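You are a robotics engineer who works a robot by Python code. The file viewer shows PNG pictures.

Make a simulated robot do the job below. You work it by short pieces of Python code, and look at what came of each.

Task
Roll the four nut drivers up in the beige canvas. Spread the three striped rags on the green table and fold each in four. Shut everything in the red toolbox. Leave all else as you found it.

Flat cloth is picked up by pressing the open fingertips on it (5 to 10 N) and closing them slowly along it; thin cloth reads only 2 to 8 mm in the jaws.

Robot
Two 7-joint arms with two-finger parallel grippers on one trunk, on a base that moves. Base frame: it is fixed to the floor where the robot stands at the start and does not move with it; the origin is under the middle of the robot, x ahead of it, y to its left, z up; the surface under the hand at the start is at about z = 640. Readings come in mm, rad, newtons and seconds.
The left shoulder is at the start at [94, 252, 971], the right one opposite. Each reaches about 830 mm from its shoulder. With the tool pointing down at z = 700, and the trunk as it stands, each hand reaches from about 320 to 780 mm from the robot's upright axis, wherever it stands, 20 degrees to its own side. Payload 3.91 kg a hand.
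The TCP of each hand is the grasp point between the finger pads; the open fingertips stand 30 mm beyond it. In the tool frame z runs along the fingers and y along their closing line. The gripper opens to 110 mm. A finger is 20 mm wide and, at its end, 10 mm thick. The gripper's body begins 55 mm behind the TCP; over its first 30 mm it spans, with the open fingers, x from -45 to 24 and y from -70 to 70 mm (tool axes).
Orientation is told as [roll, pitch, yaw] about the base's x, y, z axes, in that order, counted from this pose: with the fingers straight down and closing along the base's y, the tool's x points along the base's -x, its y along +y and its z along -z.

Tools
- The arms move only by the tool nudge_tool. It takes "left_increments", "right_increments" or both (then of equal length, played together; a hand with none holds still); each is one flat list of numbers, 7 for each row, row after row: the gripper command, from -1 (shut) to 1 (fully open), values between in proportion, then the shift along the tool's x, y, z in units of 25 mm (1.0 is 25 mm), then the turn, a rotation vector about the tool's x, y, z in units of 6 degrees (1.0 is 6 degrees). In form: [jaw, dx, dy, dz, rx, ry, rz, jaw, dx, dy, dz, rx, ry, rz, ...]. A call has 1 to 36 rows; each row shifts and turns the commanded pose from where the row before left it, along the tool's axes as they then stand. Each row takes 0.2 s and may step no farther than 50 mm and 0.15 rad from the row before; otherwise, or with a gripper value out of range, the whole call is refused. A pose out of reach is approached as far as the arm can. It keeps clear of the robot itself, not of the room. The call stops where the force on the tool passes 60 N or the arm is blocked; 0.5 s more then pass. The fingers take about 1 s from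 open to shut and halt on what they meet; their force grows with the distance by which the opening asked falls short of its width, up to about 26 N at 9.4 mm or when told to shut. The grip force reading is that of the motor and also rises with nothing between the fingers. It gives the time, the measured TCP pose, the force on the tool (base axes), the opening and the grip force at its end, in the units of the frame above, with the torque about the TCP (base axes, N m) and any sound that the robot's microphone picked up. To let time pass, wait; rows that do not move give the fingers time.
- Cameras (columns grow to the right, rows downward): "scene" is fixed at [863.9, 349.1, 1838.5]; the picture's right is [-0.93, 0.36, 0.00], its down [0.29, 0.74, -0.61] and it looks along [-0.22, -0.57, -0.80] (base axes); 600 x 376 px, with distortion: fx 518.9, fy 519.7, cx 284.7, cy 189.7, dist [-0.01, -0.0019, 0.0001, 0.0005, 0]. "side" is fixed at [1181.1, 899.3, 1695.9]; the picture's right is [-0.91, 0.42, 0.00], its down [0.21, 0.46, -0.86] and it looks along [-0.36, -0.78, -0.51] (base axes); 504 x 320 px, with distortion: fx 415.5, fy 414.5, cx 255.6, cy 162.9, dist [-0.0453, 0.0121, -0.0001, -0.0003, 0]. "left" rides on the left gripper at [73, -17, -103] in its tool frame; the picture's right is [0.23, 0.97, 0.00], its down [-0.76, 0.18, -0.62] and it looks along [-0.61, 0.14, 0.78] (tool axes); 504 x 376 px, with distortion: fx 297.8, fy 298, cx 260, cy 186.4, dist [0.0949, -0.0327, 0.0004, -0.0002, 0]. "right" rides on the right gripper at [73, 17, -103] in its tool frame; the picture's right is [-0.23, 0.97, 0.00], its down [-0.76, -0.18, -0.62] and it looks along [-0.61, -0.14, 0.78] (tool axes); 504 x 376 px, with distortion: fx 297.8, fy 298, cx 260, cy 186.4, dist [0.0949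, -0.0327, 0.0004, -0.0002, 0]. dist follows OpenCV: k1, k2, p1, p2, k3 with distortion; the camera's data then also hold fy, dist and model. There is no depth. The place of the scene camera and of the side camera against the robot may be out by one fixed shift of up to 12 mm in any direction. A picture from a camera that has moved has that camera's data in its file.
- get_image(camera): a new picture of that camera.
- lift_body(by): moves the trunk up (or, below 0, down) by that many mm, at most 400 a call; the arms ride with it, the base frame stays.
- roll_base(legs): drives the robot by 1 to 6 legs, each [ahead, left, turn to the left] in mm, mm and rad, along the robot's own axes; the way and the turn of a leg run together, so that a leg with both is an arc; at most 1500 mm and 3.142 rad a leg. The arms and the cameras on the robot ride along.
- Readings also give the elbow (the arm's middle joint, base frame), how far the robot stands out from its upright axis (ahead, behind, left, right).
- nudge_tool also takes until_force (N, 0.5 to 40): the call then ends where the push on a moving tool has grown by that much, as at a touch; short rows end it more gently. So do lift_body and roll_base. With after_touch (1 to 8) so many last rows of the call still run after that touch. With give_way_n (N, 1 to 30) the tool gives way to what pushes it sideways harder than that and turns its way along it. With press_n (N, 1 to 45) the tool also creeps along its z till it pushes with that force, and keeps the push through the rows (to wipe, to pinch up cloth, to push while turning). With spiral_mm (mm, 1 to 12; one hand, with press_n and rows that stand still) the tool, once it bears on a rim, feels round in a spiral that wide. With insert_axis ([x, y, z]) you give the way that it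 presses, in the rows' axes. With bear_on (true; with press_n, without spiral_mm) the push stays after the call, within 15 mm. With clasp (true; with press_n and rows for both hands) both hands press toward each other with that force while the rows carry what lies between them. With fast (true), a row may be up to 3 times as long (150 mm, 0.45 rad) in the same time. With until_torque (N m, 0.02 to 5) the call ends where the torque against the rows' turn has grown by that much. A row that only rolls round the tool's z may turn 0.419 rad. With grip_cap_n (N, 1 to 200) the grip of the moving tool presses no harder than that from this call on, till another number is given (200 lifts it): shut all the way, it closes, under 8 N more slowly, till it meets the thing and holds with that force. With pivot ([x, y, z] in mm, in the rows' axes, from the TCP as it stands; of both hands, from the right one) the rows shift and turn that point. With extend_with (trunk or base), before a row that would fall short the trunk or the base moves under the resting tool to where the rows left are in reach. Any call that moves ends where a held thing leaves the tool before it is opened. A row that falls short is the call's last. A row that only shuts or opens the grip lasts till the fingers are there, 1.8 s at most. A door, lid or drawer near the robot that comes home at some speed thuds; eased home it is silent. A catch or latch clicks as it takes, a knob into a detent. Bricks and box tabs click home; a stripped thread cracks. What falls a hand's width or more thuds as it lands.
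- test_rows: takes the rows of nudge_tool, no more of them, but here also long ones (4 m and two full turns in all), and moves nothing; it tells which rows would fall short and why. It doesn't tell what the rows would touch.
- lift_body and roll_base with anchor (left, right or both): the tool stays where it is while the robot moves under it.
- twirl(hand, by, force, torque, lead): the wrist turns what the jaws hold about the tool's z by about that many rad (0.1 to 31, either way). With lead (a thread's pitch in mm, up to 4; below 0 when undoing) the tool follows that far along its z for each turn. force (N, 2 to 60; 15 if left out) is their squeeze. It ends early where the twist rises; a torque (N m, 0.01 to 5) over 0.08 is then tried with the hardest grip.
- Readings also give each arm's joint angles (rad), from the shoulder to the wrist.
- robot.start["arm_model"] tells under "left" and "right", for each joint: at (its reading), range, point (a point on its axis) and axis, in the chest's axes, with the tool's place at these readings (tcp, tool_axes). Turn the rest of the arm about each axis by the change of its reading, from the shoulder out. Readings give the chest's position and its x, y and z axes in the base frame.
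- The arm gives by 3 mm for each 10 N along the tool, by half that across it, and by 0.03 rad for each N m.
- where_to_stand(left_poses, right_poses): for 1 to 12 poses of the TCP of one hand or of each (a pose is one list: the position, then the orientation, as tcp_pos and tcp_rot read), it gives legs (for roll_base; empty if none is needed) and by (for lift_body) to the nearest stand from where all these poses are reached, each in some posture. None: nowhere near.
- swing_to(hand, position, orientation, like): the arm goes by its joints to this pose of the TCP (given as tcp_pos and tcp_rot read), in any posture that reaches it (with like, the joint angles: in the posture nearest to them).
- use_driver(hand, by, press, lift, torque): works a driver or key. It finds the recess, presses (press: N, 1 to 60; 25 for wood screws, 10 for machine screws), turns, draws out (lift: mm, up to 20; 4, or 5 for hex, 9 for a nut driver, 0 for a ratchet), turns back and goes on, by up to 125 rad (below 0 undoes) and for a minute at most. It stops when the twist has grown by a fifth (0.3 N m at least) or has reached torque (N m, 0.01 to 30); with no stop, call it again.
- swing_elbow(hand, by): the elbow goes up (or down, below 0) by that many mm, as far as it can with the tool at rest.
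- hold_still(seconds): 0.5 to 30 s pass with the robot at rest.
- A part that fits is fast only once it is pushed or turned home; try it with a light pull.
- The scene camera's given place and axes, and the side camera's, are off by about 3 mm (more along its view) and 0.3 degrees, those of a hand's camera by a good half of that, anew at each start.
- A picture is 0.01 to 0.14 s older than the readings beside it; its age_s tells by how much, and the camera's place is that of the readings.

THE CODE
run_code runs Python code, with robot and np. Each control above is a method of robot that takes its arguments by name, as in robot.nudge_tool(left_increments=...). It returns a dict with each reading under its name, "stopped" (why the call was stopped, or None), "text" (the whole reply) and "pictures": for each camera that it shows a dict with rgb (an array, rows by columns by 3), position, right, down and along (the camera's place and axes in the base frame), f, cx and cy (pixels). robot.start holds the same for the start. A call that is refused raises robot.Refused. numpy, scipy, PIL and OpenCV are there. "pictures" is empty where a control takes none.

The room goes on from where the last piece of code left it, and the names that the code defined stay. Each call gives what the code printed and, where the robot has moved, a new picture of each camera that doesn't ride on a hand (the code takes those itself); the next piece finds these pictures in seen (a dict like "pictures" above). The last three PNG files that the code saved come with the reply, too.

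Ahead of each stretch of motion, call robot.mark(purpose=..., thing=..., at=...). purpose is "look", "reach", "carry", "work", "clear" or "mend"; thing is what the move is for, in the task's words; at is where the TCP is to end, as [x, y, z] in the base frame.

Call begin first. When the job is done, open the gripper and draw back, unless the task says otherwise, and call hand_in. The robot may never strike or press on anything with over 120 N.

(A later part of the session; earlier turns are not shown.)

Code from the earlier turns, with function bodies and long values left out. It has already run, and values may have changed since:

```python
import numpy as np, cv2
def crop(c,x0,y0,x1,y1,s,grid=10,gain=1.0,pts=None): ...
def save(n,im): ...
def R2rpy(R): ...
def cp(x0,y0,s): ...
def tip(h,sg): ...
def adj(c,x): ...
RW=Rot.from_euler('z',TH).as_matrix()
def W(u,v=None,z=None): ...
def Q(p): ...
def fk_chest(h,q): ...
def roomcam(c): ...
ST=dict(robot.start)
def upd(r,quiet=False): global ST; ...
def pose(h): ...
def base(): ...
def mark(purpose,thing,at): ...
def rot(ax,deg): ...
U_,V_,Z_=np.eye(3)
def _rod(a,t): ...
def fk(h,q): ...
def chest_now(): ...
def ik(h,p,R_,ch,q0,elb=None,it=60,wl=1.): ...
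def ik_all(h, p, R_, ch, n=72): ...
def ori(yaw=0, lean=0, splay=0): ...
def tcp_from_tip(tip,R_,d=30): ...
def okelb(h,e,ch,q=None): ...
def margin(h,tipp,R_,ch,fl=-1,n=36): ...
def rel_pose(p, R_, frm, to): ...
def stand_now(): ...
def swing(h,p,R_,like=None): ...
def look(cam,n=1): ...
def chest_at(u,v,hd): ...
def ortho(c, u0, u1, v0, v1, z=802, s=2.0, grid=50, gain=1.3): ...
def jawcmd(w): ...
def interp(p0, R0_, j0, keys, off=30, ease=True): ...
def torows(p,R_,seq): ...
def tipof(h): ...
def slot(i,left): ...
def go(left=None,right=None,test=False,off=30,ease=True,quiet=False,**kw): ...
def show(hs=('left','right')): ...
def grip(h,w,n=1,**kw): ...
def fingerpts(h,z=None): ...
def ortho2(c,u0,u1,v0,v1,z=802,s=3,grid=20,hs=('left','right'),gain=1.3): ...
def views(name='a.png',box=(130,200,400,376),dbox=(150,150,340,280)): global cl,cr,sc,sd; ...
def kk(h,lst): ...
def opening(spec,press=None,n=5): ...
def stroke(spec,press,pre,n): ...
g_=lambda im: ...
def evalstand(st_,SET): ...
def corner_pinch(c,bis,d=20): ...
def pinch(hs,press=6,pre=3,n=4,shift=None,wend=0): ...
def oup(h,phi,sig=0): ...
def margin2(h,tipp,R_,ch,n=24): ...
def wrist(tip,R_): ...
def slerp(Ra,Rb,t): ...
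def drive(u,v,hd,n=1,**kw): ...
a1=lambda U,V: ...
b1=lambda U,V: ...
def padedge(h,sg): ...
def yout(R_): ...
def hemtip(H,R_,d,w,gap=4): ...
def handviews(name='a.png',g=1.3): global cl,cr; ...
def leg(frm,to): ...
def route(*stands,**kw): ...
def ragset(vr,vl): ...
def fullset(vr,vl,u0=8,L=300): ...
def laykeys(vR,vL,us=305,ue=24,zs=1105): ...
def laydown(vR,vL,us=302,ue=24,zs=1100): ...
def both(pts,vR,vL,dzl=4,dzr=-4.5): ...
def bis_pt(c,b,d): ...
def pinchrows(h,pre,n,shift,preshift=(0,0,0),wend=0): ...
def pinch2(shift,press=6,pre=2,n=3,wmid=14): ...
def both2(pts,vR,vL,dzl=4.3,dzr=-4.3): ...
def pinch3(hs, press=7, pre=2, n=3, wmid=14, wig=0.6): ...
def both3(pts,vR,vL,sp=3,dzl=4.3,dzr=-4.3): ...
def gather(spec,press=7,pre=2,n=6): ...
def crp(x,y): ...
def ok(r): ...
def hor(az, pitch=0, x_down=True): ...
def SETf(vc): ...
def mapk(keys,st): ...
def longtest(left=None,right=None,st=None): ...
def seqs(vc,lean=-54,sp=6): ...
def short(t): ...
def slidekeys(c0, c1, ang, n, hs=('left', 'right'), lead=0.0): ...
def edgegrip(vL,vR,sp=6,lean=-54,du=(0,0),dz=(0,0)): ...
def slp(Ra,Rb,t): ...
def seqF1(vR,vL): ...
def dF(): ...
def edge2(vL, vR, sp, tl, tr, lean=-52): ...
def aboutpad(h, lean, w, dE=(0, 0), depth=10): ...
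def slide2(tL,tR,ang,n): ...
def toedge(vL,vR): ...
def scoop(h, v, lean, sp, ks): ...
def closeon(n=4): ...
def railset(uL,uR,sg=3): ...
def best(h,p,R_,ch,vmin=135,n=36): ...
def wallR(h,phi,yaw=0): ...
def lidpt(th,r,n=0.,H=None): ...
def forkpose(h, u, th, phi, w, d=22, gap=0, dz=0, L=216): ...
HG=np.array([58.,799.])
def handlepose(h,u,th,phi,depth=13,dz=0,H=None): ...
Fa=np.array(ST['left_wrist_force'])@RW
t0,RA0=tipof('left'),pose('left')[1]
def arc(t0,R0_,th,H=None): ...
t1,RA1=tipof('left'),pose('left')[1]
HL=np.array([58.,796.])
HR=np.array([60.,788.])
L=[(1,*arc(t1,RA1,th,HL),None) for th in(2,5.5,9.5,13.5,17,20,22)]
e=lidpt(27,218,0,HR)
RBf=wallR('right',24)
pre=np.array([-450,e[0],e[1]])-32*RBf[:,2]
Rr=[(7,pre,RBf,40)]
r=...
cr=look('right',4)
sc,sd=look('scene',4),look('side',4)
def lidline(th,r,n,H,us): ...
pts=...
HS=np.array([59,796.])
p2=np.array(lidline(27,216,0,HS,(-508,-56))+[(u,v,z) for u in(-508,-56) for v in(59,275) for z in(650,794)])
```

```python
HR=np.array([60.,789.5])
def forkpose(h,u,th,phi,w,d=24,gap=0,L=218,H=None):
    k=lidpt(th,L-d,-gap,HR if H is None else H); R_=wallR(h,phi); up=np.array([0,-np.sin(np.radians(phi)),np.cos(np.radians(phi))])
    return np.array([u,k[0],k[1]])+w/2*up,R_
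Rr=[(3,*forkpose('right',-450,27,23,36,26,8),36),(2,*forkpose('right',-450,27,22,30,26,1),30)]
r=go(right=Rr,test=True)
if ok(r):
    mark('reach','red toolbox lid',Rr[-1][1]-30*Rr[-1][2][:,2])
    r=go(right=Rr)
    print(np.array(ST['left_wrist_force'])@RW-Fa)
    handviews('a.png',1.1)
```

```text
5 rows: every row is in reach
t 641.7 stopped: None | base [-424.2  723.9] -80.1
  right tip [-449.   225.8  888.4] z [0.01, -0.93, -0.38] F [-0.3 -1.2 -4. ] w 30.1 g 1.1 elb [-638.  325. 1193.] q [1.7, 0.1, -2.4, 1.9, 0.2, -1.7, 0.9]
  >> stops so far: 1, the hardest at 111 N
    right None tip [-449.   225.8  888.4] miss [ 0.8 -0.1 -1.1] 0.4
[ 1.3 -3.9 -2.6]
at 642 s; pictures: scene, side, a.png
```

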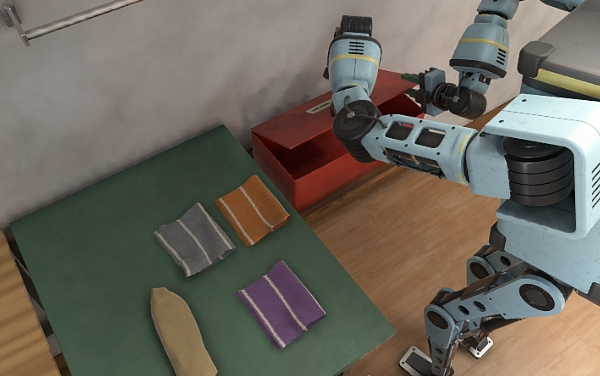

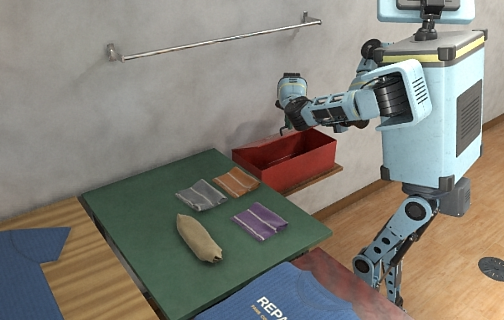

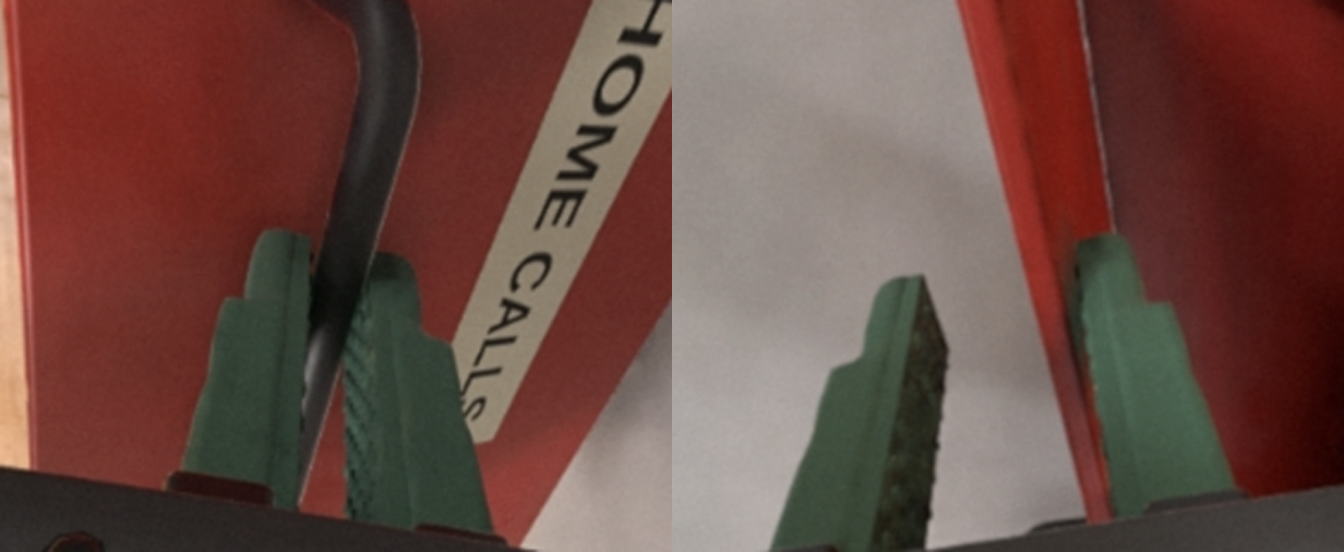

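```python
tl,RL=tipof('left'),pose('left')[1]
park=np.array([-50,410,960.]); Rp=ori(-170,0,0)
L=[(2,tl+[0,0,1],None,30),(2,tl+[0,4,40],None,32),(3,(-215,285,985),slp(RL,Rp,.4),40),(3,(-125,355,980),slp(RL,Rp,.75),50),(3,(-70,395,966),slp(RL,Rp,.95),56),(3,park,Rp,60)]
Rr=[(2,None,None,30),(2,None,None,30),(3,*forkpose('right',-450,30,23,30,26),30),(3,*forkpose('right',-450,45,29,29,26),29),(3,*forkpose('right',-450,61,35,28,26),28),(3,*forkpose('right',-450,73,40,27,26),27)]
r=go(left=L,right=Rr,test=True)
if ok(r):
    mark('work','red toolbox lid',Rr[-1][1]-30*Rr[-1][2][:,2])
    r=go(left=L,right=Rr)
    views('b.png',box=(230,0,440,230),dbox=(205,70,355,210))
```

```text
17 rows: every row is in reach
t 646.8 stopped: None | base [-424.2  724. ] -80.1
  left tip [-51.2 412.9 961.2] z [0.01, -0.0, -1.0] F [-0.7 -0.   0.2] w 60.6 g 0.1 elb [ 144.  650. 1170.] q [1.3, 1.2, -1.2, 2.2, 1.4, -1.6, -0.6]
  right tip [-450.7  109.2  985.7] z [0.0, -0.77, -0.64] F [-1.1 -1.2 -1.9] w 27.0 g 0.4 elb [-726.  327. 1258.] q [1.9, 0.4, -2.1, 1.8, 0.6, -1.2, 0.3]
  >> stops so far: 1, the hardest at 111 N
    left None tip [-51.2 412.9 961.2] miss [-1.4  2.9  1.2] 0.7
    right None tip [-450.7  109.2  985.7] miss [-0.8  1.9  2.1] 0.7
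at 647 s; pictures: scene, side, b.png
```

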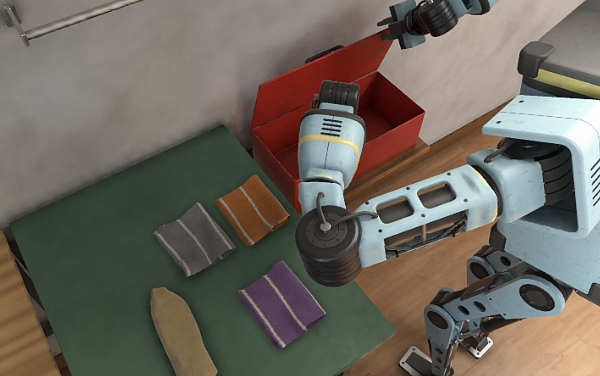

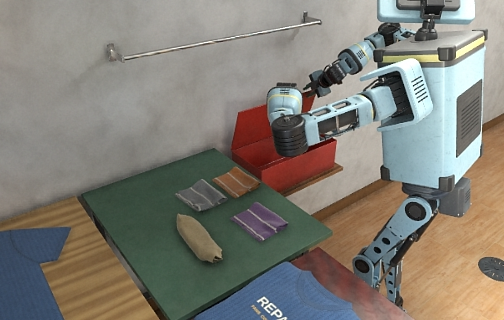

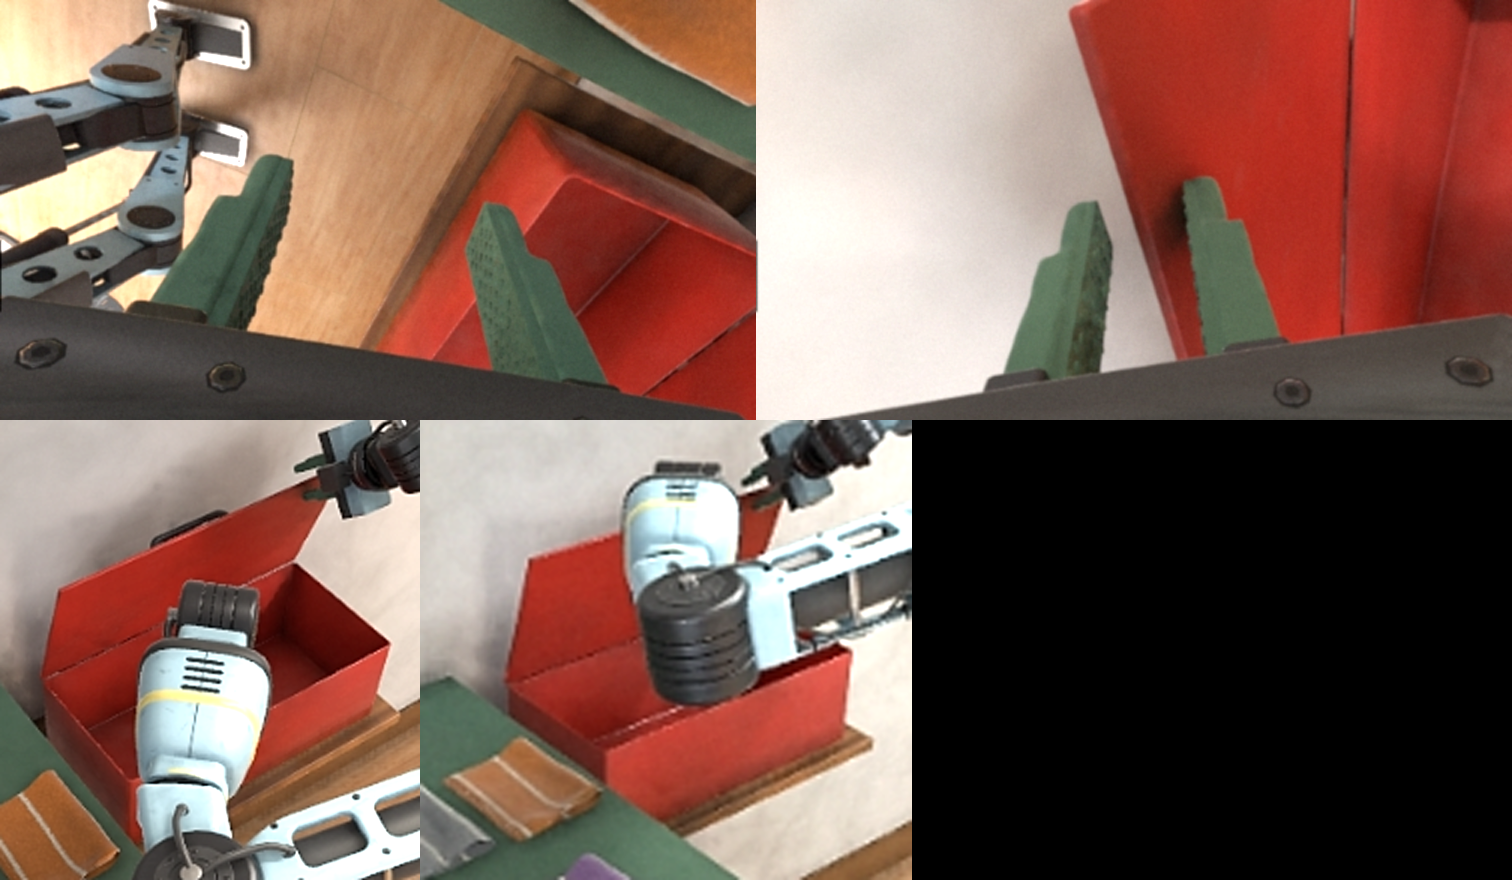

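```python
Rr=[(3,*forkpose('right',-450,86,45,26,26),26)]
mark('work','red toolbox lid',(-450,50,1015))
r=go(right=Rr,ease=False)
Rr=[(2,*forkpose('right',-450,93,48,26,26),26),(2,*forkpose('right',-450,99,52,26,25),26)]
r=go(right=Rr,ease=False,until_force=3)
views('b.png',box=(230,0,440,230),dbox=(205,70,355,210))
t=tipof('right'); R_=pose('right')[1]; k=t+13*R_[:,1]; print(k,np.degrees(np.arctan2(k[2]-HR[1],k[1]-HR[0])),R_[:,1])
```

```text
t 647.8 stopped: None | base [-424.2  724. ] -80.1
  right tip [-450.4   63.4  989.7] z [-0.01, -0.71, -0.71] F [-1.4 -2.  -1.9] w 26.9 g 0.2 elb [-713.  326. 1264.] q [1.9, 0.4, -2.0, 1.6, 0.8, -1.1, 0.1]
  >> stops so far: 1, the hardest at 111 N
    right None tip [-450.4   63.4  989.7] miss [-0.2 -0.9 -0.5] 0.4
t 650.5 stopped: stopped in row 4 (right hand): the force on the tool changed by as much as was asked; the commanded pose now lies on the row's line, as far along as the tool got | base [-424.2  724. ] -80.1
  right tip [-449.2   20.3  987.9] z [-0.0, -0.62, -0.79] F [-0.2 -0.1  0. ] w 26.9 g 0.1 elb [-689.  324. 1258.] q [1.9, 0.3, -2.0, 1.3, 1.1, -1.0, -0.2]
  >> stops so far: 1, the hardest at 111 N | stopped in row 4 (right hand): the force on the tool changed by as much as was asked; the commanded pose now lies on the row's line, as far along as the tool got
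    right stopped in row 4 (right hand): the force on the tool changed by as much as was asked; the commanded pose now lies on the row's line, as far along as the tool got tip [-449.2   20.3  987.9] miss [ 0.9  0.8 -0.3] 0.3
[-449.2   30.6  979.9] 98.79326082034422 [-0.   0.8 -0.6]
at 651 s; pictures: scene, side, b.png
```

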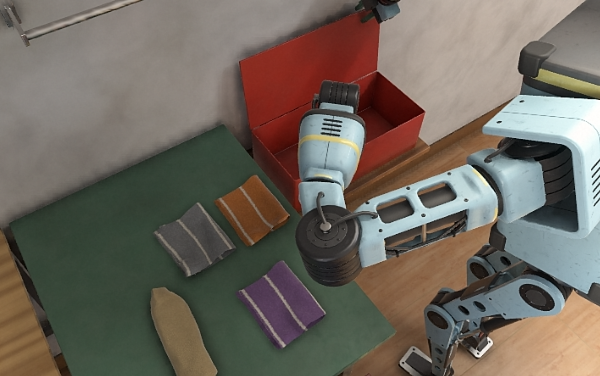

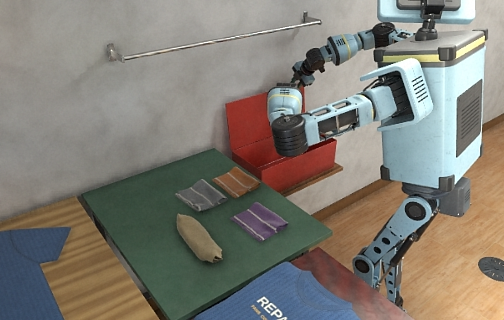

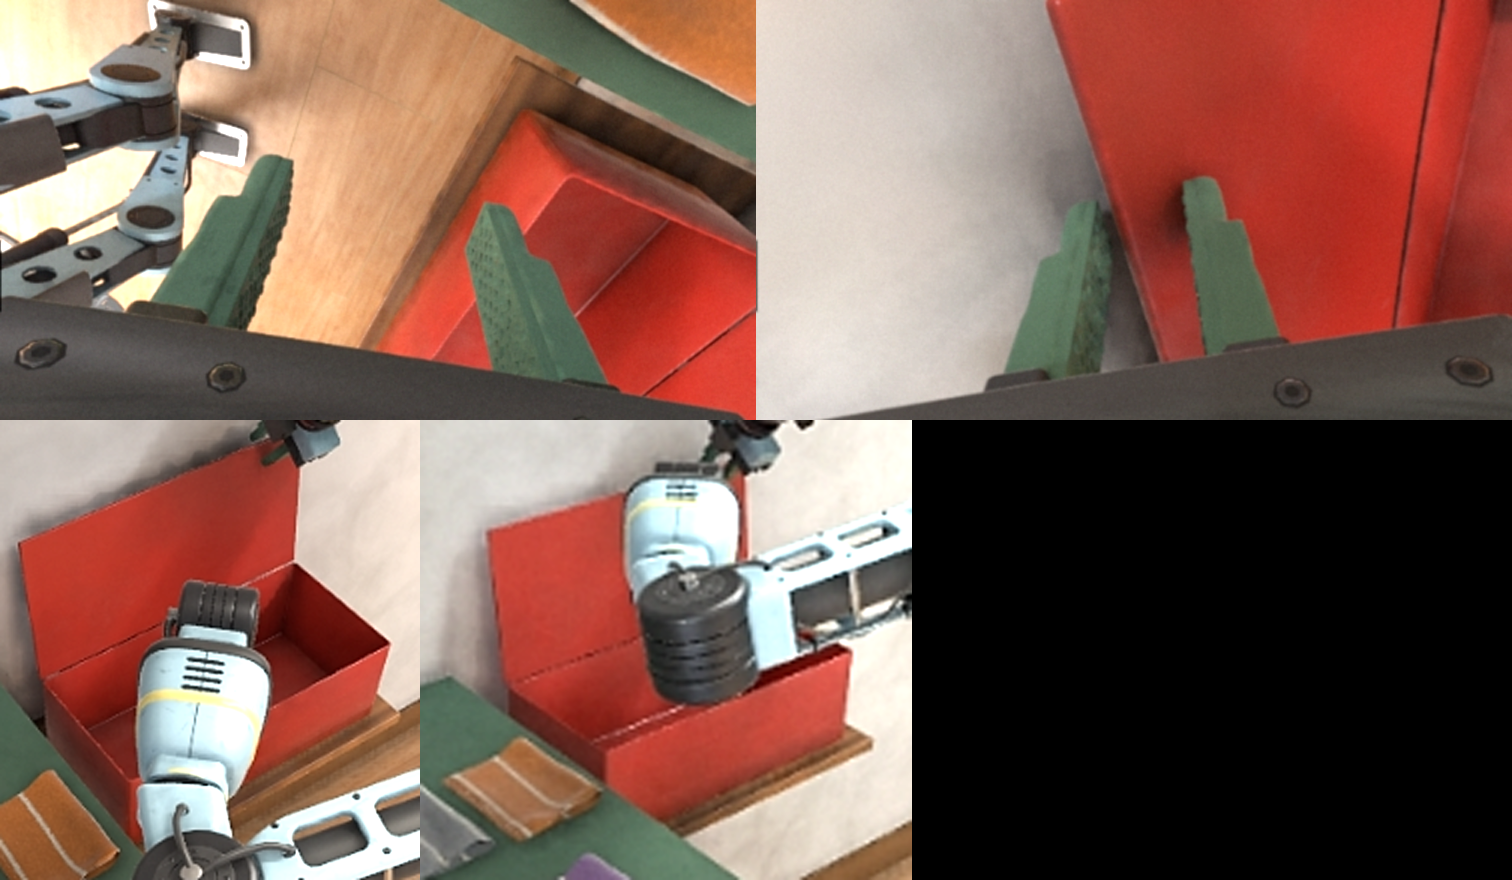

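```python
LIDOPEN=(tipof('right').copy(),pose('right')[1].copy())
SP=(-400,712,-22)
pP,RP=rel_pose(np.array([-10,350,925.]),ori(90,-38,0),stand_now(),SP); print(pP)
t,R_=tipof('right'),pose('right')[1]
Rr=[(2,t-34*R_[:,2]+[0,2,0],None,27),(3,(-480,115,1010),slp(R_,RP,.4),24),(4,pP,RP,20)]
r=go(right=Rr,test=True)
seq=[(1,(-10,350,925),ori(90,-38,0),20),(1,(70,300,802),ori(90,-35,0),20),(1,(20,330,802),ori(90,-35,0),20),(1,(-20,330,800),ori(90,-53,6),50),(1,(-20,320,930),ori(90,-50,6),0),(1,(-110,170,920),ori(90,-50,6),0),(1,(-120,170,760),ori(90,-50,6),0),(1,(-185,170,660),ori(90,-48,6),0),(1,(-200,170,830),ori(90,-45,6),20),(1,(0,280,900),ori(90,-38,0),20),(1,(225,290,802),ori(90,-35,0),20),(1,(20,340,802),ori(90,-35,0),20),(1,(-20,320,930),ori(90,-50,6),0),(1,(-200,170,920),ori(90,-50,6),0),(1,(-280,170,662),ori(90,-45,6),0),(1,(-280,170,830),ori(90,-45,6),20),(1,(150,545,802),ori(90,-35,0),20),(1,(20,480,802),ori(90,-35,0),20),(1,(-20,480,800),ori(90,-53,6),50),(1,(-20,450,930),ori(90,-50,6),0),(1,(-290,170,920),ori(90,-45,6),0),(1,(-370,170,662),ori(90,-30,6),0),(1,(-340,170,830),ori(90,-30,6),20)]
print(longtest(right=seq,st=SP))
```

```text
[-525.   201.5  925. ]
9 rows: every row is in reach
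Traceback (most recent call last):
  File "code287", line 8, in <module>
    print(longtest(right=seq,st=SP))
          ~~~~~~~~^^^^^^^^^^^^^^^^^
  File "code179", line 17, in longtest
    return robot.test_rows(**a)['text']
           ~~~~~~~~~~~~~~~^^^^^
Refused: row 21 goes too far
at 651 s; pictures: scene, side
```

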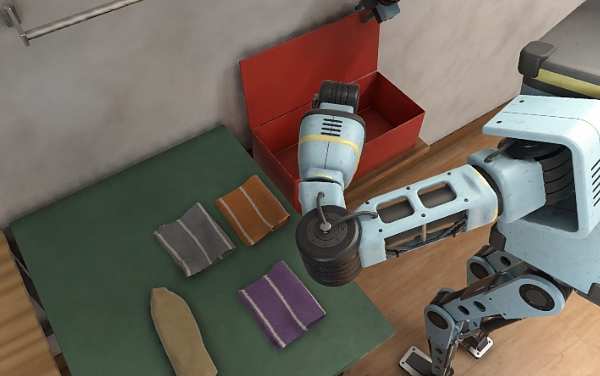

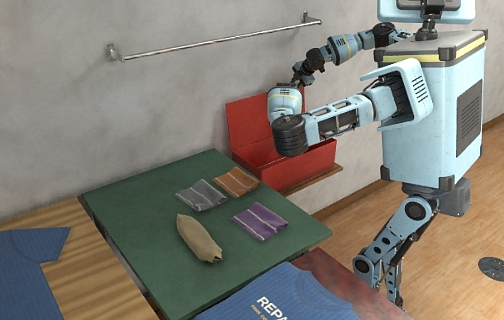

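```python
ta=longtest(right=seq[:16],st=SP); tb=longtest(right=[seq[0]]+seq[16:],st=SP); print(ta);print(tb)
if ok(r) and 'every row' in ta and 'every row' in tb:
    mark('clear','red toolbox lid',pP-30*RP[:,2])
    r=go(right=Rr)
    mark('reach','orange striped rag',(-28,350,949))
    r=route(SP)
    sc,sd=look('scene',3),look('side',2)
    views('b.png',box=(130,20,440,376),dbox=(150,80,355,270))
```

```text
right hand would fall short: row 11 (row 11: the arm is stretched; short by 8.0 mm and 0.0 rad; another posture of the arm reaches the last pose; with extend_with the robot looks for a place from which the rows are in reach)
every row is in reach
at 651 s; pictures: scene, side
```

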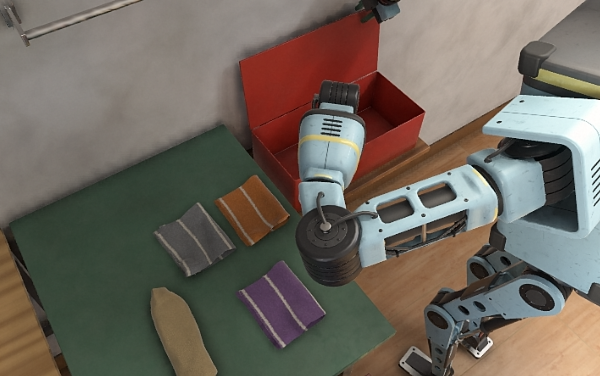

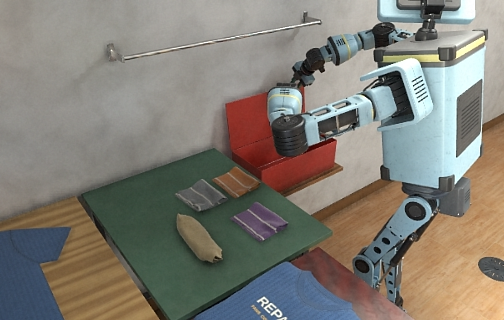

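```python
SP=(-370,708,-22)
pP,RP=rel_pose(np.array([10,340,920.]),ori(90,-38,0),stand_now(),SP); print(pP)
Rr=[(2,t-34*R_[:,2]+[0,2,0],None,27),(3,(-482,115,1010),slp(R_,RP,.4),24),(4,pP,RP,20)]
r=go(right=Rr,test=True)
seq[0]=(1,(10,340,920),ori(90,-38,0),20)
ta=longtest(right=seq[:16],st=SP); tb=longtest(right=[seq[0]]+seq[16:],st=SP); print(ta);print(tb)
if ok(r) and 'every row' in ta and 'every row' in tb:
    mark('clear','red toolbox lid',pP-30*RP[:,2])
    r=go(right=Rr)
    mark('reach','orange striped rag',(-8,340,944))
    r=route(SP)
    sc,sd=look('scene',3),look('side',2)
    views('b.png',box=(130,20,440,376),dbox=(150,80,355,270))
```

```text
[-535.3  206.8  920. ]
9 rows: every row is in reach
every row is in reach
right hand would fall short: row 6 (row 6: joint 4 at its end (1 is at the shoulder); short by 276.0 mm and 0.052 rad; another posture of the arm reaches the last pose; with extend_with the robot looks for a place from which the rows are in reach)
at 651 s; pictures: scene, side
```

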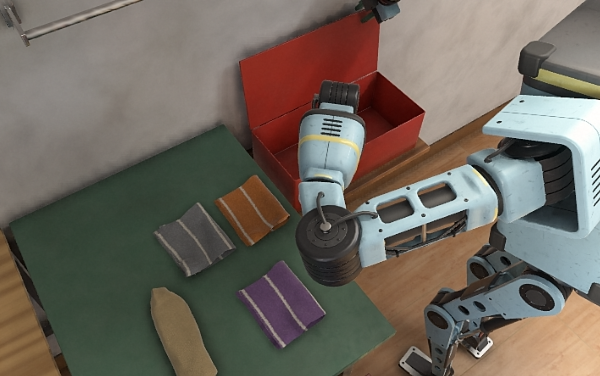

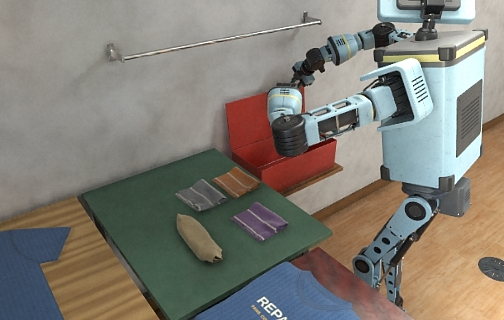

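```python
SP=(-386,714,-22)
pP,RP=rel_pose(np.array([10,340,920.]),ori(90,-38,0),stand_now(),SP); print(pP)
Rr=[(2,t-34*R_[:,2]+[0,2,0],None,27),(3,(-482,115,1010),slp(R_,RP,.4),24),(4,pP,RP,20)]
r=go(right=Rr,test=True)
s2=[seq[0]]+seq[16:20]+[(1,(-120,190,920),ori(90,-50,6),0),(1,(-290,170,800),ori(90,-45,6),0)]+seq[21:]
ta=longtest(right=seq[:16],st=SP); tb=longtest(right=s2,st=SP); print(ta);print(tb)
if ok(r) and 'every row' in ta and 'every row' in tb:
    mark('clear','red toolbox lid',pP-30*RP[:,2])
    r=go(right=Rr)
    mark('reach','orange striped rag',(-8,340,944))
    r=route(SP)
    sc,sd=look('scene',3),look('side',2)
    views('b.png',box=(130,20,440,376),dbox=(150,80,355,270))
```

```text
[-532.  190.  920.]
9 rows: every row is in reach
every row is in reach
every row is in reach
t 653.5 stopped: None | base [-424.2  724. ] -80.1
  right tip [-533.1  189.   919.9] z [0.33, -0.52, -0.79] F [-0.1 -1.1 -0.4] w 21.0 g 0.1 elb [-864.  386. 1242.] q [1.9, 0.9, -2.2, 2.0, 0.6, -0.7, -0.3]
  >> stops so far: 1, the hardest at 111 N
    right None tip [-533.1  189.   919.9] miss [-1.3 -1.1 -0.1] 0.3
t 656.5 stopped: None | base [-383.5  712.6] -22.0
  left tip [ 75.2 863.  960.9] z [0.0, 0.01, -1.0] F [-0.3 -0.7  0.2] w 60.6 g 0.1 elb [ -25. 1154. 1171.] q [1.3, 1.2, -1.2, 2.2, 1.4, -1.6, -0.6]
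  right tip [  9.7 335.7 919.5] z [0.62, 0.01, -0.79] F [ 0.6 -0.9 -0.3] w 21.0 g 0.0 elb [-333.  160. 1242.] q [1.9, 0.9, -2.2, 2.0, 0.6, -0.7, -0.3]
  >> stops so far: 1, the hardest at 111 N
at 656 s; pictures: scene, side, b.png
```

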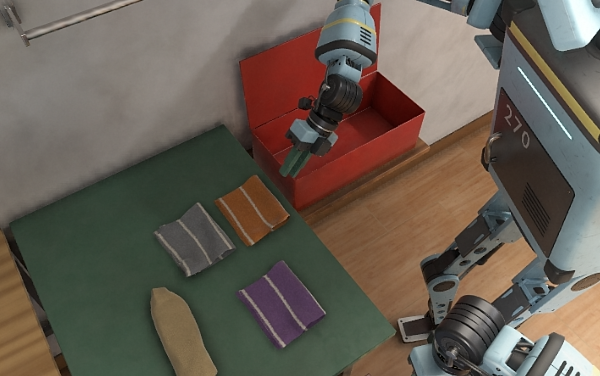

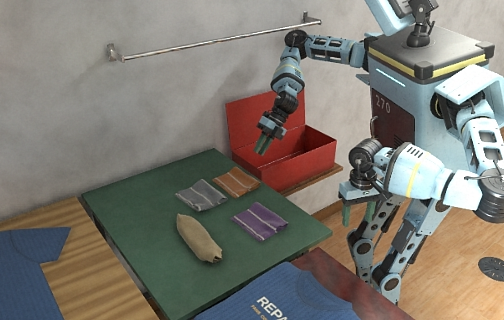

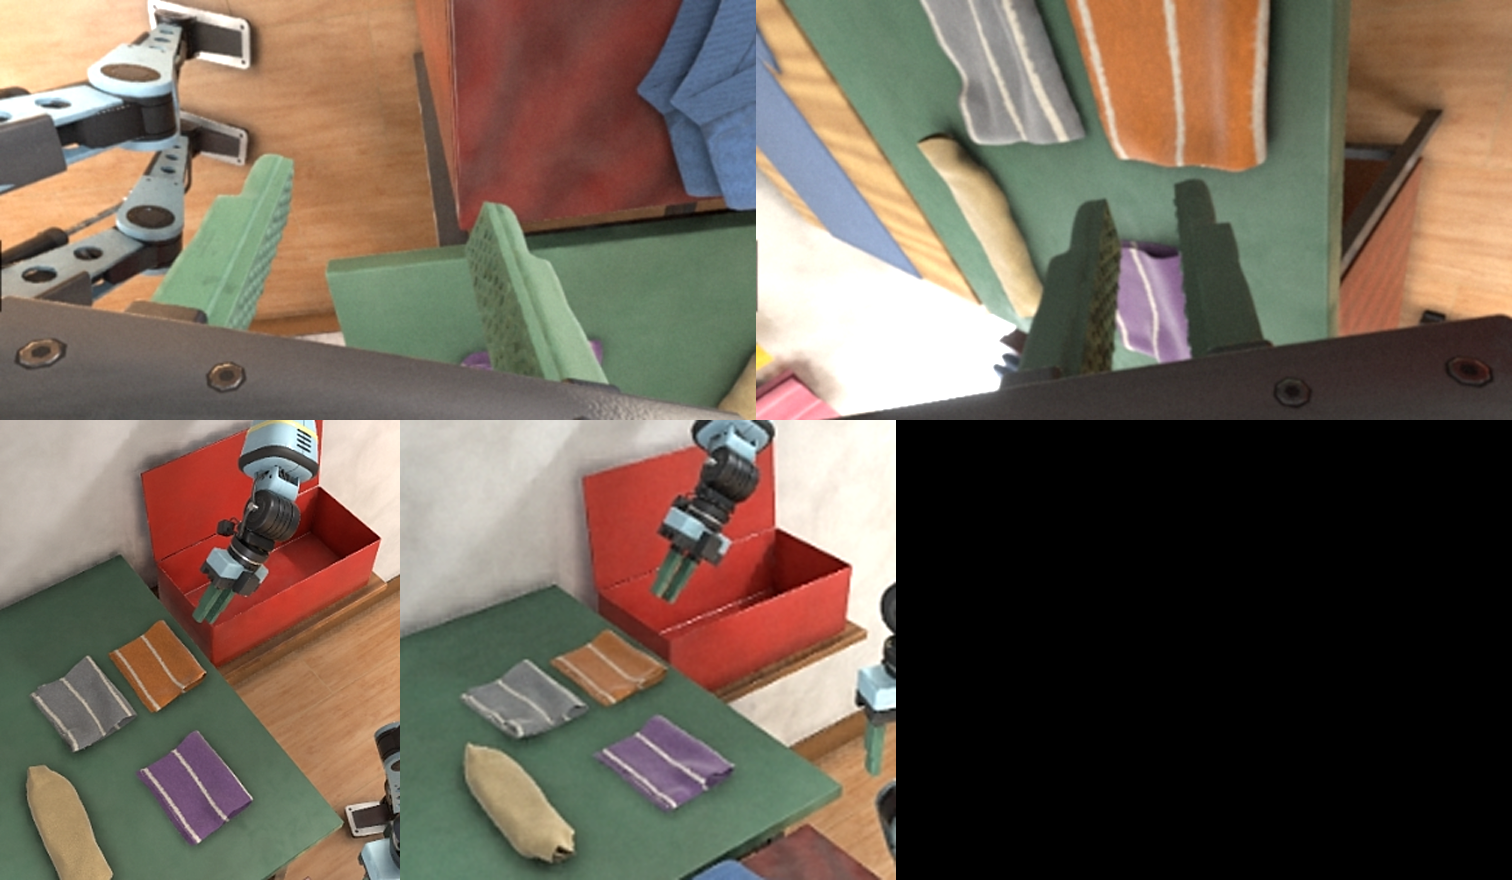

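```python
ch=chest_now()
def fam(h,p,R_,n=36):
    s=[a for a in ik_all(h,tcp_from_tip(np.array(p,float),R_),R_,ch,n) if a[0][5]<0 and abs(a[0][2])<2.57 and a[0][0]>-.6 and a[0][0]<2.4]
    s.sort(key=lambda a:a[2][2]); return s
for p,R_ in [(tipof('right'),pose('right')[1]),((70,300,802),ori(90,-35,0)),((-20,330,800),ori(90,-53,6)),((-110,170,920),ori(90,-50,6)),((-185,170,660),ori(90,-48,6)),((-370,170,662),ori(90,-30,6))]:
    print(np.round(p)); 
    for a in fam('right',p,R_,24): print('    ',a[2].round(),round(a[1],2),a[0].round(1))
print(ST['right_elbow'],ST['chest position'])
```

```text
[ 10. 336. 919.]
     [-363.  431.  921.] 0.37 [ 0.4  0.   0.   2.   0.2 -1.6 -1.9]
     [-335.  491.  929.] 0.19 [ 0.5 -0.2  0.2  2.   0.1 -1.7 -2.1]
     [-385.  368.  929.] 0.44 [ 0.5  0.2 -0.2  2.   0.4 -1.6 -1.6]
     [-399.  307.  952.] 0.47 [ 0.5  0.4 -0.3  2.   0.5 -1.5 -1.4]
     [-405.  252.  990.] 0.47 [ 0.6  0.6 -0.5  2.   0.6 -1.4 -1.2]
     [-402.  207. 1039.] 0.47 [ 0.8  0.8 -0.8  2.   0.6 -1.2 -1. ]
     [-390.  174. 1097.] 0.47 [ 1.   0.9 -1.1  2.   0.7 -1.1 -0.8]
     [-370.  157. 1158.] 0.47 [ 1.4  1.  -1.6  2.   0.7 -0.9 -0.6]
     [-343.  156. 1219.] 0.47 [ 1.8  0.9 -2.   2.   0.7 -0.8 -0.4]
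     [-312.  171. 1277.] 0.2 [ 2.   0.8 -2.4  2.   0.6 -0.6 -0.1]
[ 70 300 802]
     [-338.  416.  931.] 0.41 [ 0.5  0.   0.   1.5  0.2 -1.3 -2. ]
     [-315.  462.  937.] 0.24 [ 0.6 -0.2  0.2  1.5  0.1 -1.3 -2.2]
     [-354.  368.  938.] 0.59 [ 0.6  0.2 -0.2  1.5  0.4 -1.2 -1.8]
     [-287.  503.  953.] 0.08 [ 0.6 -0.3  0.4  1.5 -0.  -1.3 -2.4]
     [-363.  320.  955.] 0.75 [ 0.6  0.4 -0.4  1.5  0.5 -1.1 -1.6]
     [-364.  276.  983.] 0.9 [ 0.7  0.5 -0.6  1.5  0.6 -1.  -1.4]
     [-357.  239. 1018.] 0.99 [ 0.8  0.6 -0.9  1.5  0.7 -0.9 -1.2]
     [-342.  212. 1060.] 0.99 [ 1.   0.7 -1.2  1.5  0.7 -0.8 -1. ]
     [-320.  196. 1104.] 0.99 [ 1.3  0.7 -1.6  1.5  0.8 -0.7 -0.8]
     [-293.  193. 1148.] 0.64 [ 1.5  0.7 -1.9  1.5  0.7 -0.6 -0.6]
     [-263.  202. 1189.] 0.33 [ 1.7  0.6 -2.2  1.5  0.7 -0.4 -0.3]
     [-231.  223. 1224.] 0.05 [ 1.8  0.5 -2.5  1.5  0.5 -0.3  0.1]
[-20 330 800]
     [-478.  472.  905.] 0.42 [ 0.1  0.   0.   1.9  0.3 -0.9 -2. ]
     [-448.  528.  910.] 0.21 [ 0.1 -0.2  0.2  1.9  0.3 -0.9 -2.3]
     [-497.  412.  912.] 0.61 [ 0.1  0.2 -0.1  1.9  0.2 -0.8 -1.7]
     [-409.  575.  925.] 0.01 [ 0.1 -0.4  0.4  1.9  0.3 -1.  -2.5]
     [-503.  351.  930.] 0.61 [ 0.1  0.4 -0.3  1.9  0.2 -0.8 -1.4]
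     [-497.  294.  957.] 0.61 [ 0.2  0.6 -0.5  1.9  0.1 -0.7 -1.1]
     [-478.  245.  992.] 0.61 [ 0.4  0.8 -0.8  1.9 -0.  -0.7 -0.7]
     [-447.  207. 1032.] 0.61 [ 0.6  0.9 -1.2  1.9 -0.1 -0.7 -0.4]
     [-408.  182. 1075.] 0.61 [ 1.   0.9 -1.6  1.9 -0.2 -0.8 -0.1]
     [-362.  173. 1118.] 0.57 [ 1.3  0.9 -2.   1.9 -0.3 -0.8  0.2]
     [-313.  179. 1157.] 0.23 [ 1.6  0.8 -2.3  1.9 -0.3 -0.9  0.5]
[-110  170  920]
     [-450.  401.  912.] 0.43 [ 0.2  0.1  0.5  2.1  0.7 -1.5 -2.2]
     [-393.  438.  912.] 0.36 [ 0.4 -0.   0.7  2.1  0.6 -1.6 -2.4]
     [-501.  358.  927.] 0.43 [ 0.1  0.3  0.4  2.1  0.8 -1.3 -2.1]
     [-333.  466.  928.] 0.2 [ 0.5 -0.2  0.9  2.1  0.4 -1.7 -2.6]
     [-542.  313.  956.] 0.43 [ 0.1  0.5  0.3  2.1  0.8 -1.1 -1.9]
     [-275.  484.  959.] 0.08 [ 0.7 -0.3  1.   2.1  0.3 -1.8 -2.9]
     [-571.  267.  998.] 0.43 [-0.   0.7  0.2  2.1  0.8 -1.  -1.7]
     [-584.  225. 1049.] 0.43 [-0.1  1.   0.1  2.1  0.8 -0.8 -1.5]
     [-583.  189. 1107.] 0.43 [-0.1  1.2 -0.   2.1  0.8 -0.6 -1.3]
     [-566.  161. 1167.] 0.43 [ 0.   1.4 -0.3  2.1  0.6 -0.5 -0.9]
     [-131.  441. 1172.] 0.03 [ 1.6 -0.4  2.   2.1 -0.4 -1.7  2.5]
     [-534.  144. 1225.] 0.25 [ 1.9  1.5 -2.3  2.1  0.2 -0.4 -0.4]
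     [-130.  405. 1229.] 0.14 [ 1.8 -0.3  2.2  2.1 -0.6 -1.6  2.3]
     [-143.  363. 1281.] 0.18 [ 2.  -0.1  2.4  2.1 -0.7 -1.5  2.1]
     [-172.  317. 1323.] 0.03 [ 2.1  0.1  2.5  2.1 -0.8 -1.3  1.9]
[-185  170  660]
     [-487.  450.  906.] 0.04 [ 0.1  0.   0.7  1.4  0.9 -0.9 -3. ]
     [-525.  421.  915.] 0.17 [ 0.   0.2  0.5  1.4  1.  -0.8 -2.8]
     [-349.  479.  923.] 0.11 [ 0.5 -0.2  1.3  1.4  0.5 -1.3  2.9]
     [-554.  386.  930.] 0.29 [-0.1  0.3  0.3  1.4  1.1 -0.6 -2.7]
     [-305.  467.  941.] 0.15 [ 0.7 -0.3  1.6  1.4  0.4 -1.4  2.7]
     [-573.  346.  950.] 0.41 [-0.1  0.5  0.1  1.4  1.2 -0.5 -2.6]
     [-268.  446.  964.] 0.17 [ 0.8 -0.2  1.8  1.4  0.2 -1.4  2.6]
     [-581.  305.  975.] 0.56 [-0.1  0.6 -0.1  1.4  1.3 -0.3 -2.4]
     [-240.  416.  990.] 0.23 [ 1.  -0.2  2.1  1.4  0.  -1.5  2.4]
     [-575.  265. 1002.] 0.8 [-0.   0.8 -0.4  1.4  1.3 -0.1 -2.2]
     [-223.  380. 1018.] 0.29 [ 1.1 -0.1  2.3  1.4 -0.1 -1.4  2.2]
     [-558.  229. 1029.] 1.09 [ 0.1  1.  -0.7  1.4 -1.  -0.1  0.2]
     [-218.  340. 1045.] 0.08 [ 1.2  0.   2.5  1.4 -0.3 -1.4  2. ]
     [-530.  200. 1055.] 1.09 [ 0.3  1.1 -1.1  1.4 -1.3 -0.2  0.7]
     [-493.  178. 1078.] 1.0 [ 0.7  1.1 -1.6  1.4 -1.3 -0.4  0.9]
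     [-450.  167. 1096.] 0.5 [ 1.   1.1 -2.1  1.4 -1.2 -0.6  1. ]
     [-403.  166. 1109.] 0.09 [ 1.2  1.  -2.5  1.4 -1.1 -0.7  1.2]
[-370  170  662]
     [-409.  488.  909.] 0.12 [ 0.3 -0.2  1.4  1.7  0.4 -1.5  2.9]
     [-358.  468.  920.] 0.2 [ 0.5 -0.2  1.7  1.7  0.2 -1.6  2.7]
     [-573.  478.  925.] 0.1 [-0.2  0.   0.8  1.7  0.8 -1.2 -2.9]
     [-314.  439.  938.] 0.24 [ 0.7 -0.2  1.9  1.7  0.1 -1.6  2.5]
     [-619.  452.  947.] 0.25 [-0.3  0.2  0.7  1.7  0.9 -1.  -2.8]
     [-281.  401.  964.] 0.32 [ 0.9 -0.1  2.1  1.7 -0.1 -1.6  2.3]
     [-654.  417.  973.] 0.39 [-0.4  0.3  0.5  1.7  1.  -0.8 -2.6]
     [-260.  358.  993.] 0.29 [ 1.   0.   2.3  1.7 -0.3 -1.6  2.1]
     [-676.  375. 1004.] 0.54 [-0.5  0.5  0.4  1.7  1.1 -0.7 -2.5]
     [-254.  312. 1025.] 0.12 [ 1.2  0.2  2.5  1.7 -0.4 -1.5  1.9]
     [-684.  330. 1037.] 0.59 [-0.6  0.7  0.2  1.7  1.1 -0.5 -2.3]
     [-678.  285. 1069.] 0.56 [-0.6  0.9  0.   1.7  1.  -0.3 -2. ]
     [-658.  241. 1099.] 0.58 [-0.6  1.  -0.2  1.7  0.7 -0.2 -1.5]
     [-624.  204. 1124.] 0.71 [-0.4  1.2 -0.5  1.7 -0.5 -0.1 -0.2]
     [-580.  174. 1143.] 0.85 [ 0.   1.4 -1.1  1.7 -1.  -0.3  0.5]
     [-529.  154. 1154.] 0.39 [ 0.9  1.3 -2.2  1.7 -1.1 -0.5  0.8]
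[300.9, -587.9, 1241.9] [130.9, -62.3, 1243.2]
at 656 s; pictures: none, as the robot has not moved
```

```python
mark('reach','orange striped rag',(67,298,835))
r=upd(robot.swing_elbow(hand='right',by=-200))
Rd=ori(90,-35,0)
Rr=[(4,(80,300,838),Rd,20),(2,(84,298,811.5),Rd,20)]
r=go(right=Rr,test=True)
if ok(r):
    r=go(right=Rr)
    cr=look('right',2); sc=look('scene',2)
    save('a.png',np.hstack([crop(cr,0,0,504,280,1.8,grid=0,gain=1.3),crop(sc,180,120,340,246,4,grid=0,gain=1.3)]))
```

```text
t 659.0 stopped: None | base [-383.5  712.7] -22.0
  left tip [ 74.9 863.5 961.1] z [0.0, 0.01, -1.0] F [-0.3 -0.8  0.1] w 60.6 g 0.0 elb [ -25. 1154. 1171.] q [1.3, 1.2, -1.2, 2.2, 1.4, -1.6, -0.6]
  right tip [  9.2 336.5 919.7] z [0.62, 0.01, -0.79] F [ 0.8 -1.  -0.6] w 21.0 g 0.0 elb [-402.  204. 1044.] q [0.8, 0.8, -0.8, 2.0, 0.6, -1.2, -1.0]
  >> stops so far: 1, the hardest at 111 N
6 rows: every row is in reach
t 660.5 stopped: None | base [-383.5  712.7] -22.0
  right tip [ 84.4 297.3 810.7] z [0.57, -0.0, -0.82] F [ 0.7 -0.6 -0.5] w 21.0 g 0.0 elb [-344.  243. 1020.] q [0.9, 0.6, -0.9, 1.5, 0.7, -1.0, -1.3]
  >> stops so far: 1, the hardest at 111 N
    right None tip [ 84.4 297.3 810.7] miss [ 0.4 -0.6 -0.8] 0.3
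at 661 s; pictures: scene, side, a.png
```

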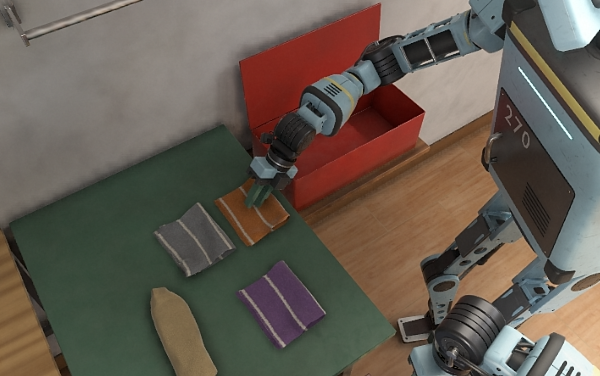

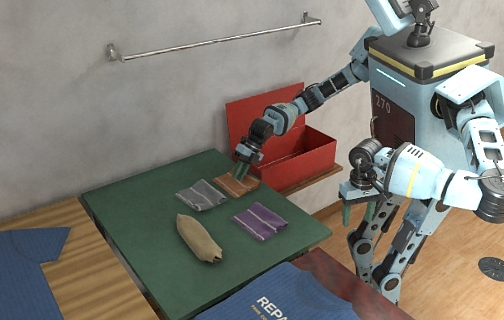

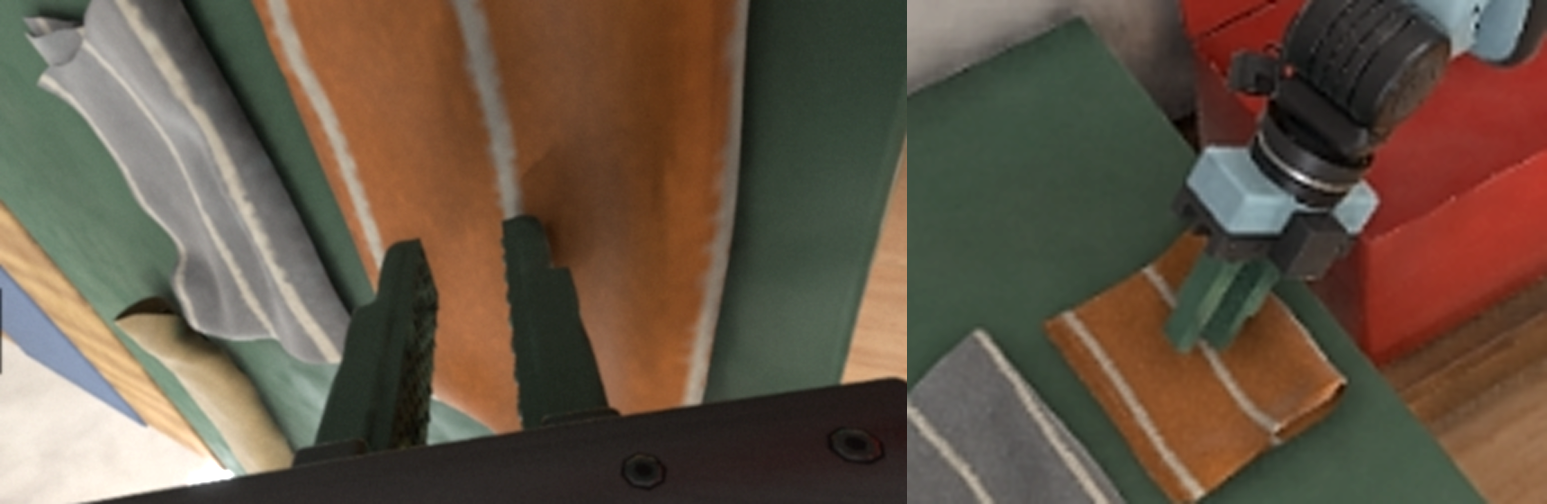

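```python
def down_axis(h): return [float(x) for x in pose(h)[1].T@np.array([0,0,-1.])]
mark('work','orange striped rag',(13,330,835))
r=grip('right',20,3,press_n=2.6,insert_axis=down_axis('right'))
if np.array(ST['right_wrist_force'])[2]>1:
    t=tipof('right')
    r=go(right=[(5,t+[-54,33,0],None,None)],press_n=2.6,insert_axis=down_axis('right'))
cr=look('right',2); sc=look('scene',2)
save('a.png',np.hstack([crop(cr,0,0,504,280,1.8,grid=0,gain=1.3),ortho2(sc,-60,150,200,440,806,2.4)]))
```

```text
t 661.6 stopped: None | base [-383.5  712.6] -22.0
  right tip [ 84.1 297.5 809.1] z [0.57, -0.0, -0.82] F [ 0.6 -0.9  4.4] w 20.3 g 0.0 elb [-344.  245. 1020.] q [0.9, 0.6, -0.9, 1.5, 0.7, -0.9, -1.3]
  >> stops so far: 1, the hardest at 111 N
t 663.0 stopped: None | base [-383.5  712.7] -22.0
  right tip [ 30.4 330.2 809.8] z [0.58, -0.0, -0.82] F [ 2.2 -1.5  3.2] w 20.3 g 0.0 elb [-389.  235. 1011.] q [0.7, 0.7, -0.9, 1.7, 0.6, -1.0, -1.1]
  >> stops so far: 1, the hardest at 111 N
    right None tip [ 30.4 330.2 809.8] miss [ 0.2 -0.3  0.6] 0.2
at 663 s; pictures: scene, side, a.png
```

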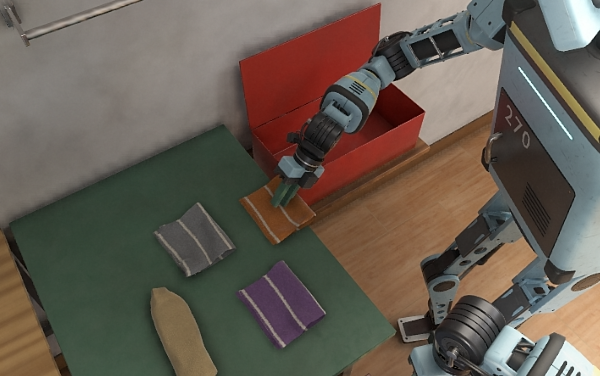

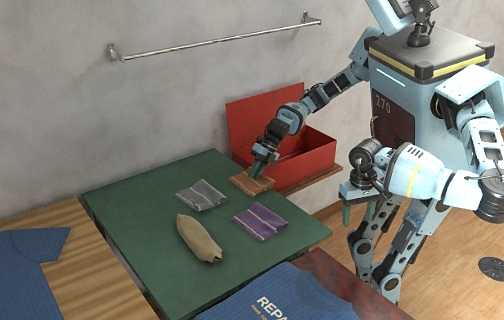

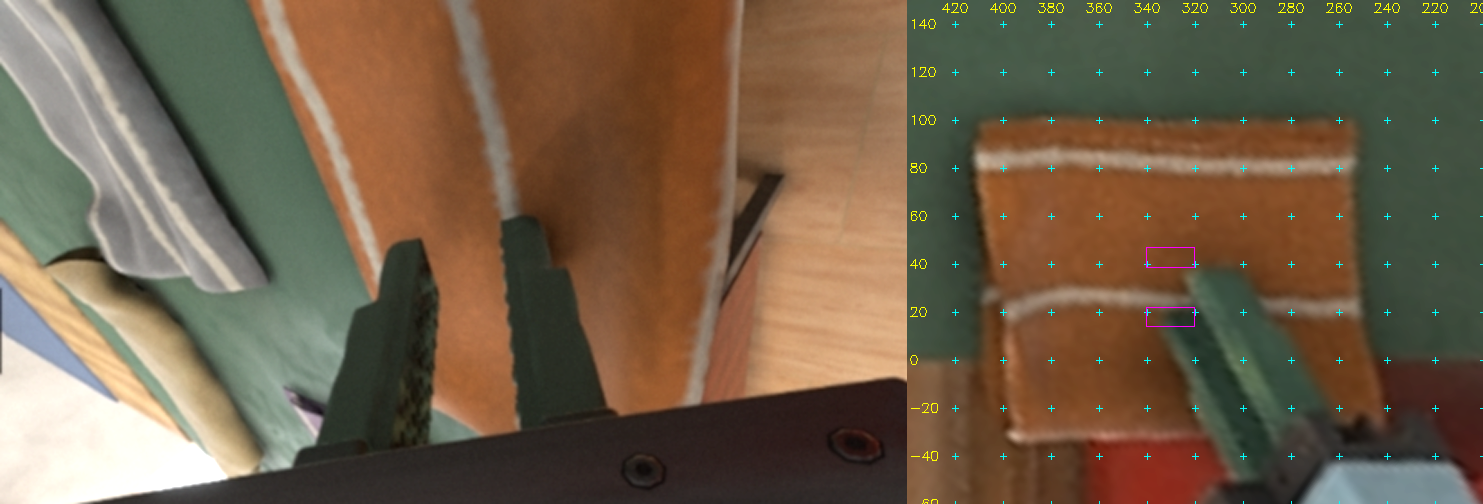

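```python
def Kkeys(ks,v):
    # ks: (rows,Ku,Kz,w,lean,splay) in the right hand's own heights
    out=[]
    for n,u,z,w,l,sp in ks:
        R_=ori(90,l,sp); out.append((n,np.array([u,v,z])-w/2*R_[:,1],R_,w))
    return out
def round_spine(v,du=0):
    return Kkeys([(1,18,822,24,-36,1),(2,-22+du,833,40,-44,3),(2,-49+du,810,52,-51,5),(1,-42+du,785,54,-53,6),(2,-13,772,54,-53,6),(2,-9.5+du*.5,785,46,-53,6),(2,-5+du*.5,802,32,-53,6)],v)
Rr=round_spine(330)
r=go(right=Rr,test=True)
if ok(r):
    mark('reach','orange striped rag',Rr[-1][1]-30*Rr[-1][2][:,2])
    r=go(right=Rr)
def rview(box=(180,100,420,300)):
    global cr,sc,sd
    cr=look('right',2); sc=look('scene',2); sd=look('side',2)
    a=crop(cr,0,0,504,280,1.8,grid=0,gain=1.3); b=crop(sc,*box,4,grid=0,gain=1.3); c=crop(sd,195,95,345,235,4,grid=0,gain=1.3)
    H=504; rs=lambda x:cv2.resize(x,(int(x.shape[1]*H/x.shape[0]),H),interpolation=cv2.INTER_AREA)
    im=np.hstack([a,rs(b),rs(c)])
    if im.shape[1]>1990: im=cv2.resize(im,(1990,int(H*1990/im.shape[1])),interpolation=cv2.INTER_AREA)
    save('a.png',im)
rview((200,110,370,270))
```

```text
12 rows: every row is in reach
t 665.9 stopped: None | base [-383.5  712.7] -22.0
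  right tip [  3.9 330.1 813.4] z [0.79, -0.1, -0.6] F [ 0.6 -0.1 -0.4] w 31.8 g 0.0 elb [-458.  249.  988.] q [0.5, 0.7, -0.8, 1.9, 0.0, -0.8, -0.8]
  >> stops so far: 1, the hardest at 111 N
    right None tip [  3.9 330.1 813.4] miss [-0.6 -0.  -1.2] 0.4
at 666 s; pictures: scene, side, a.png
```

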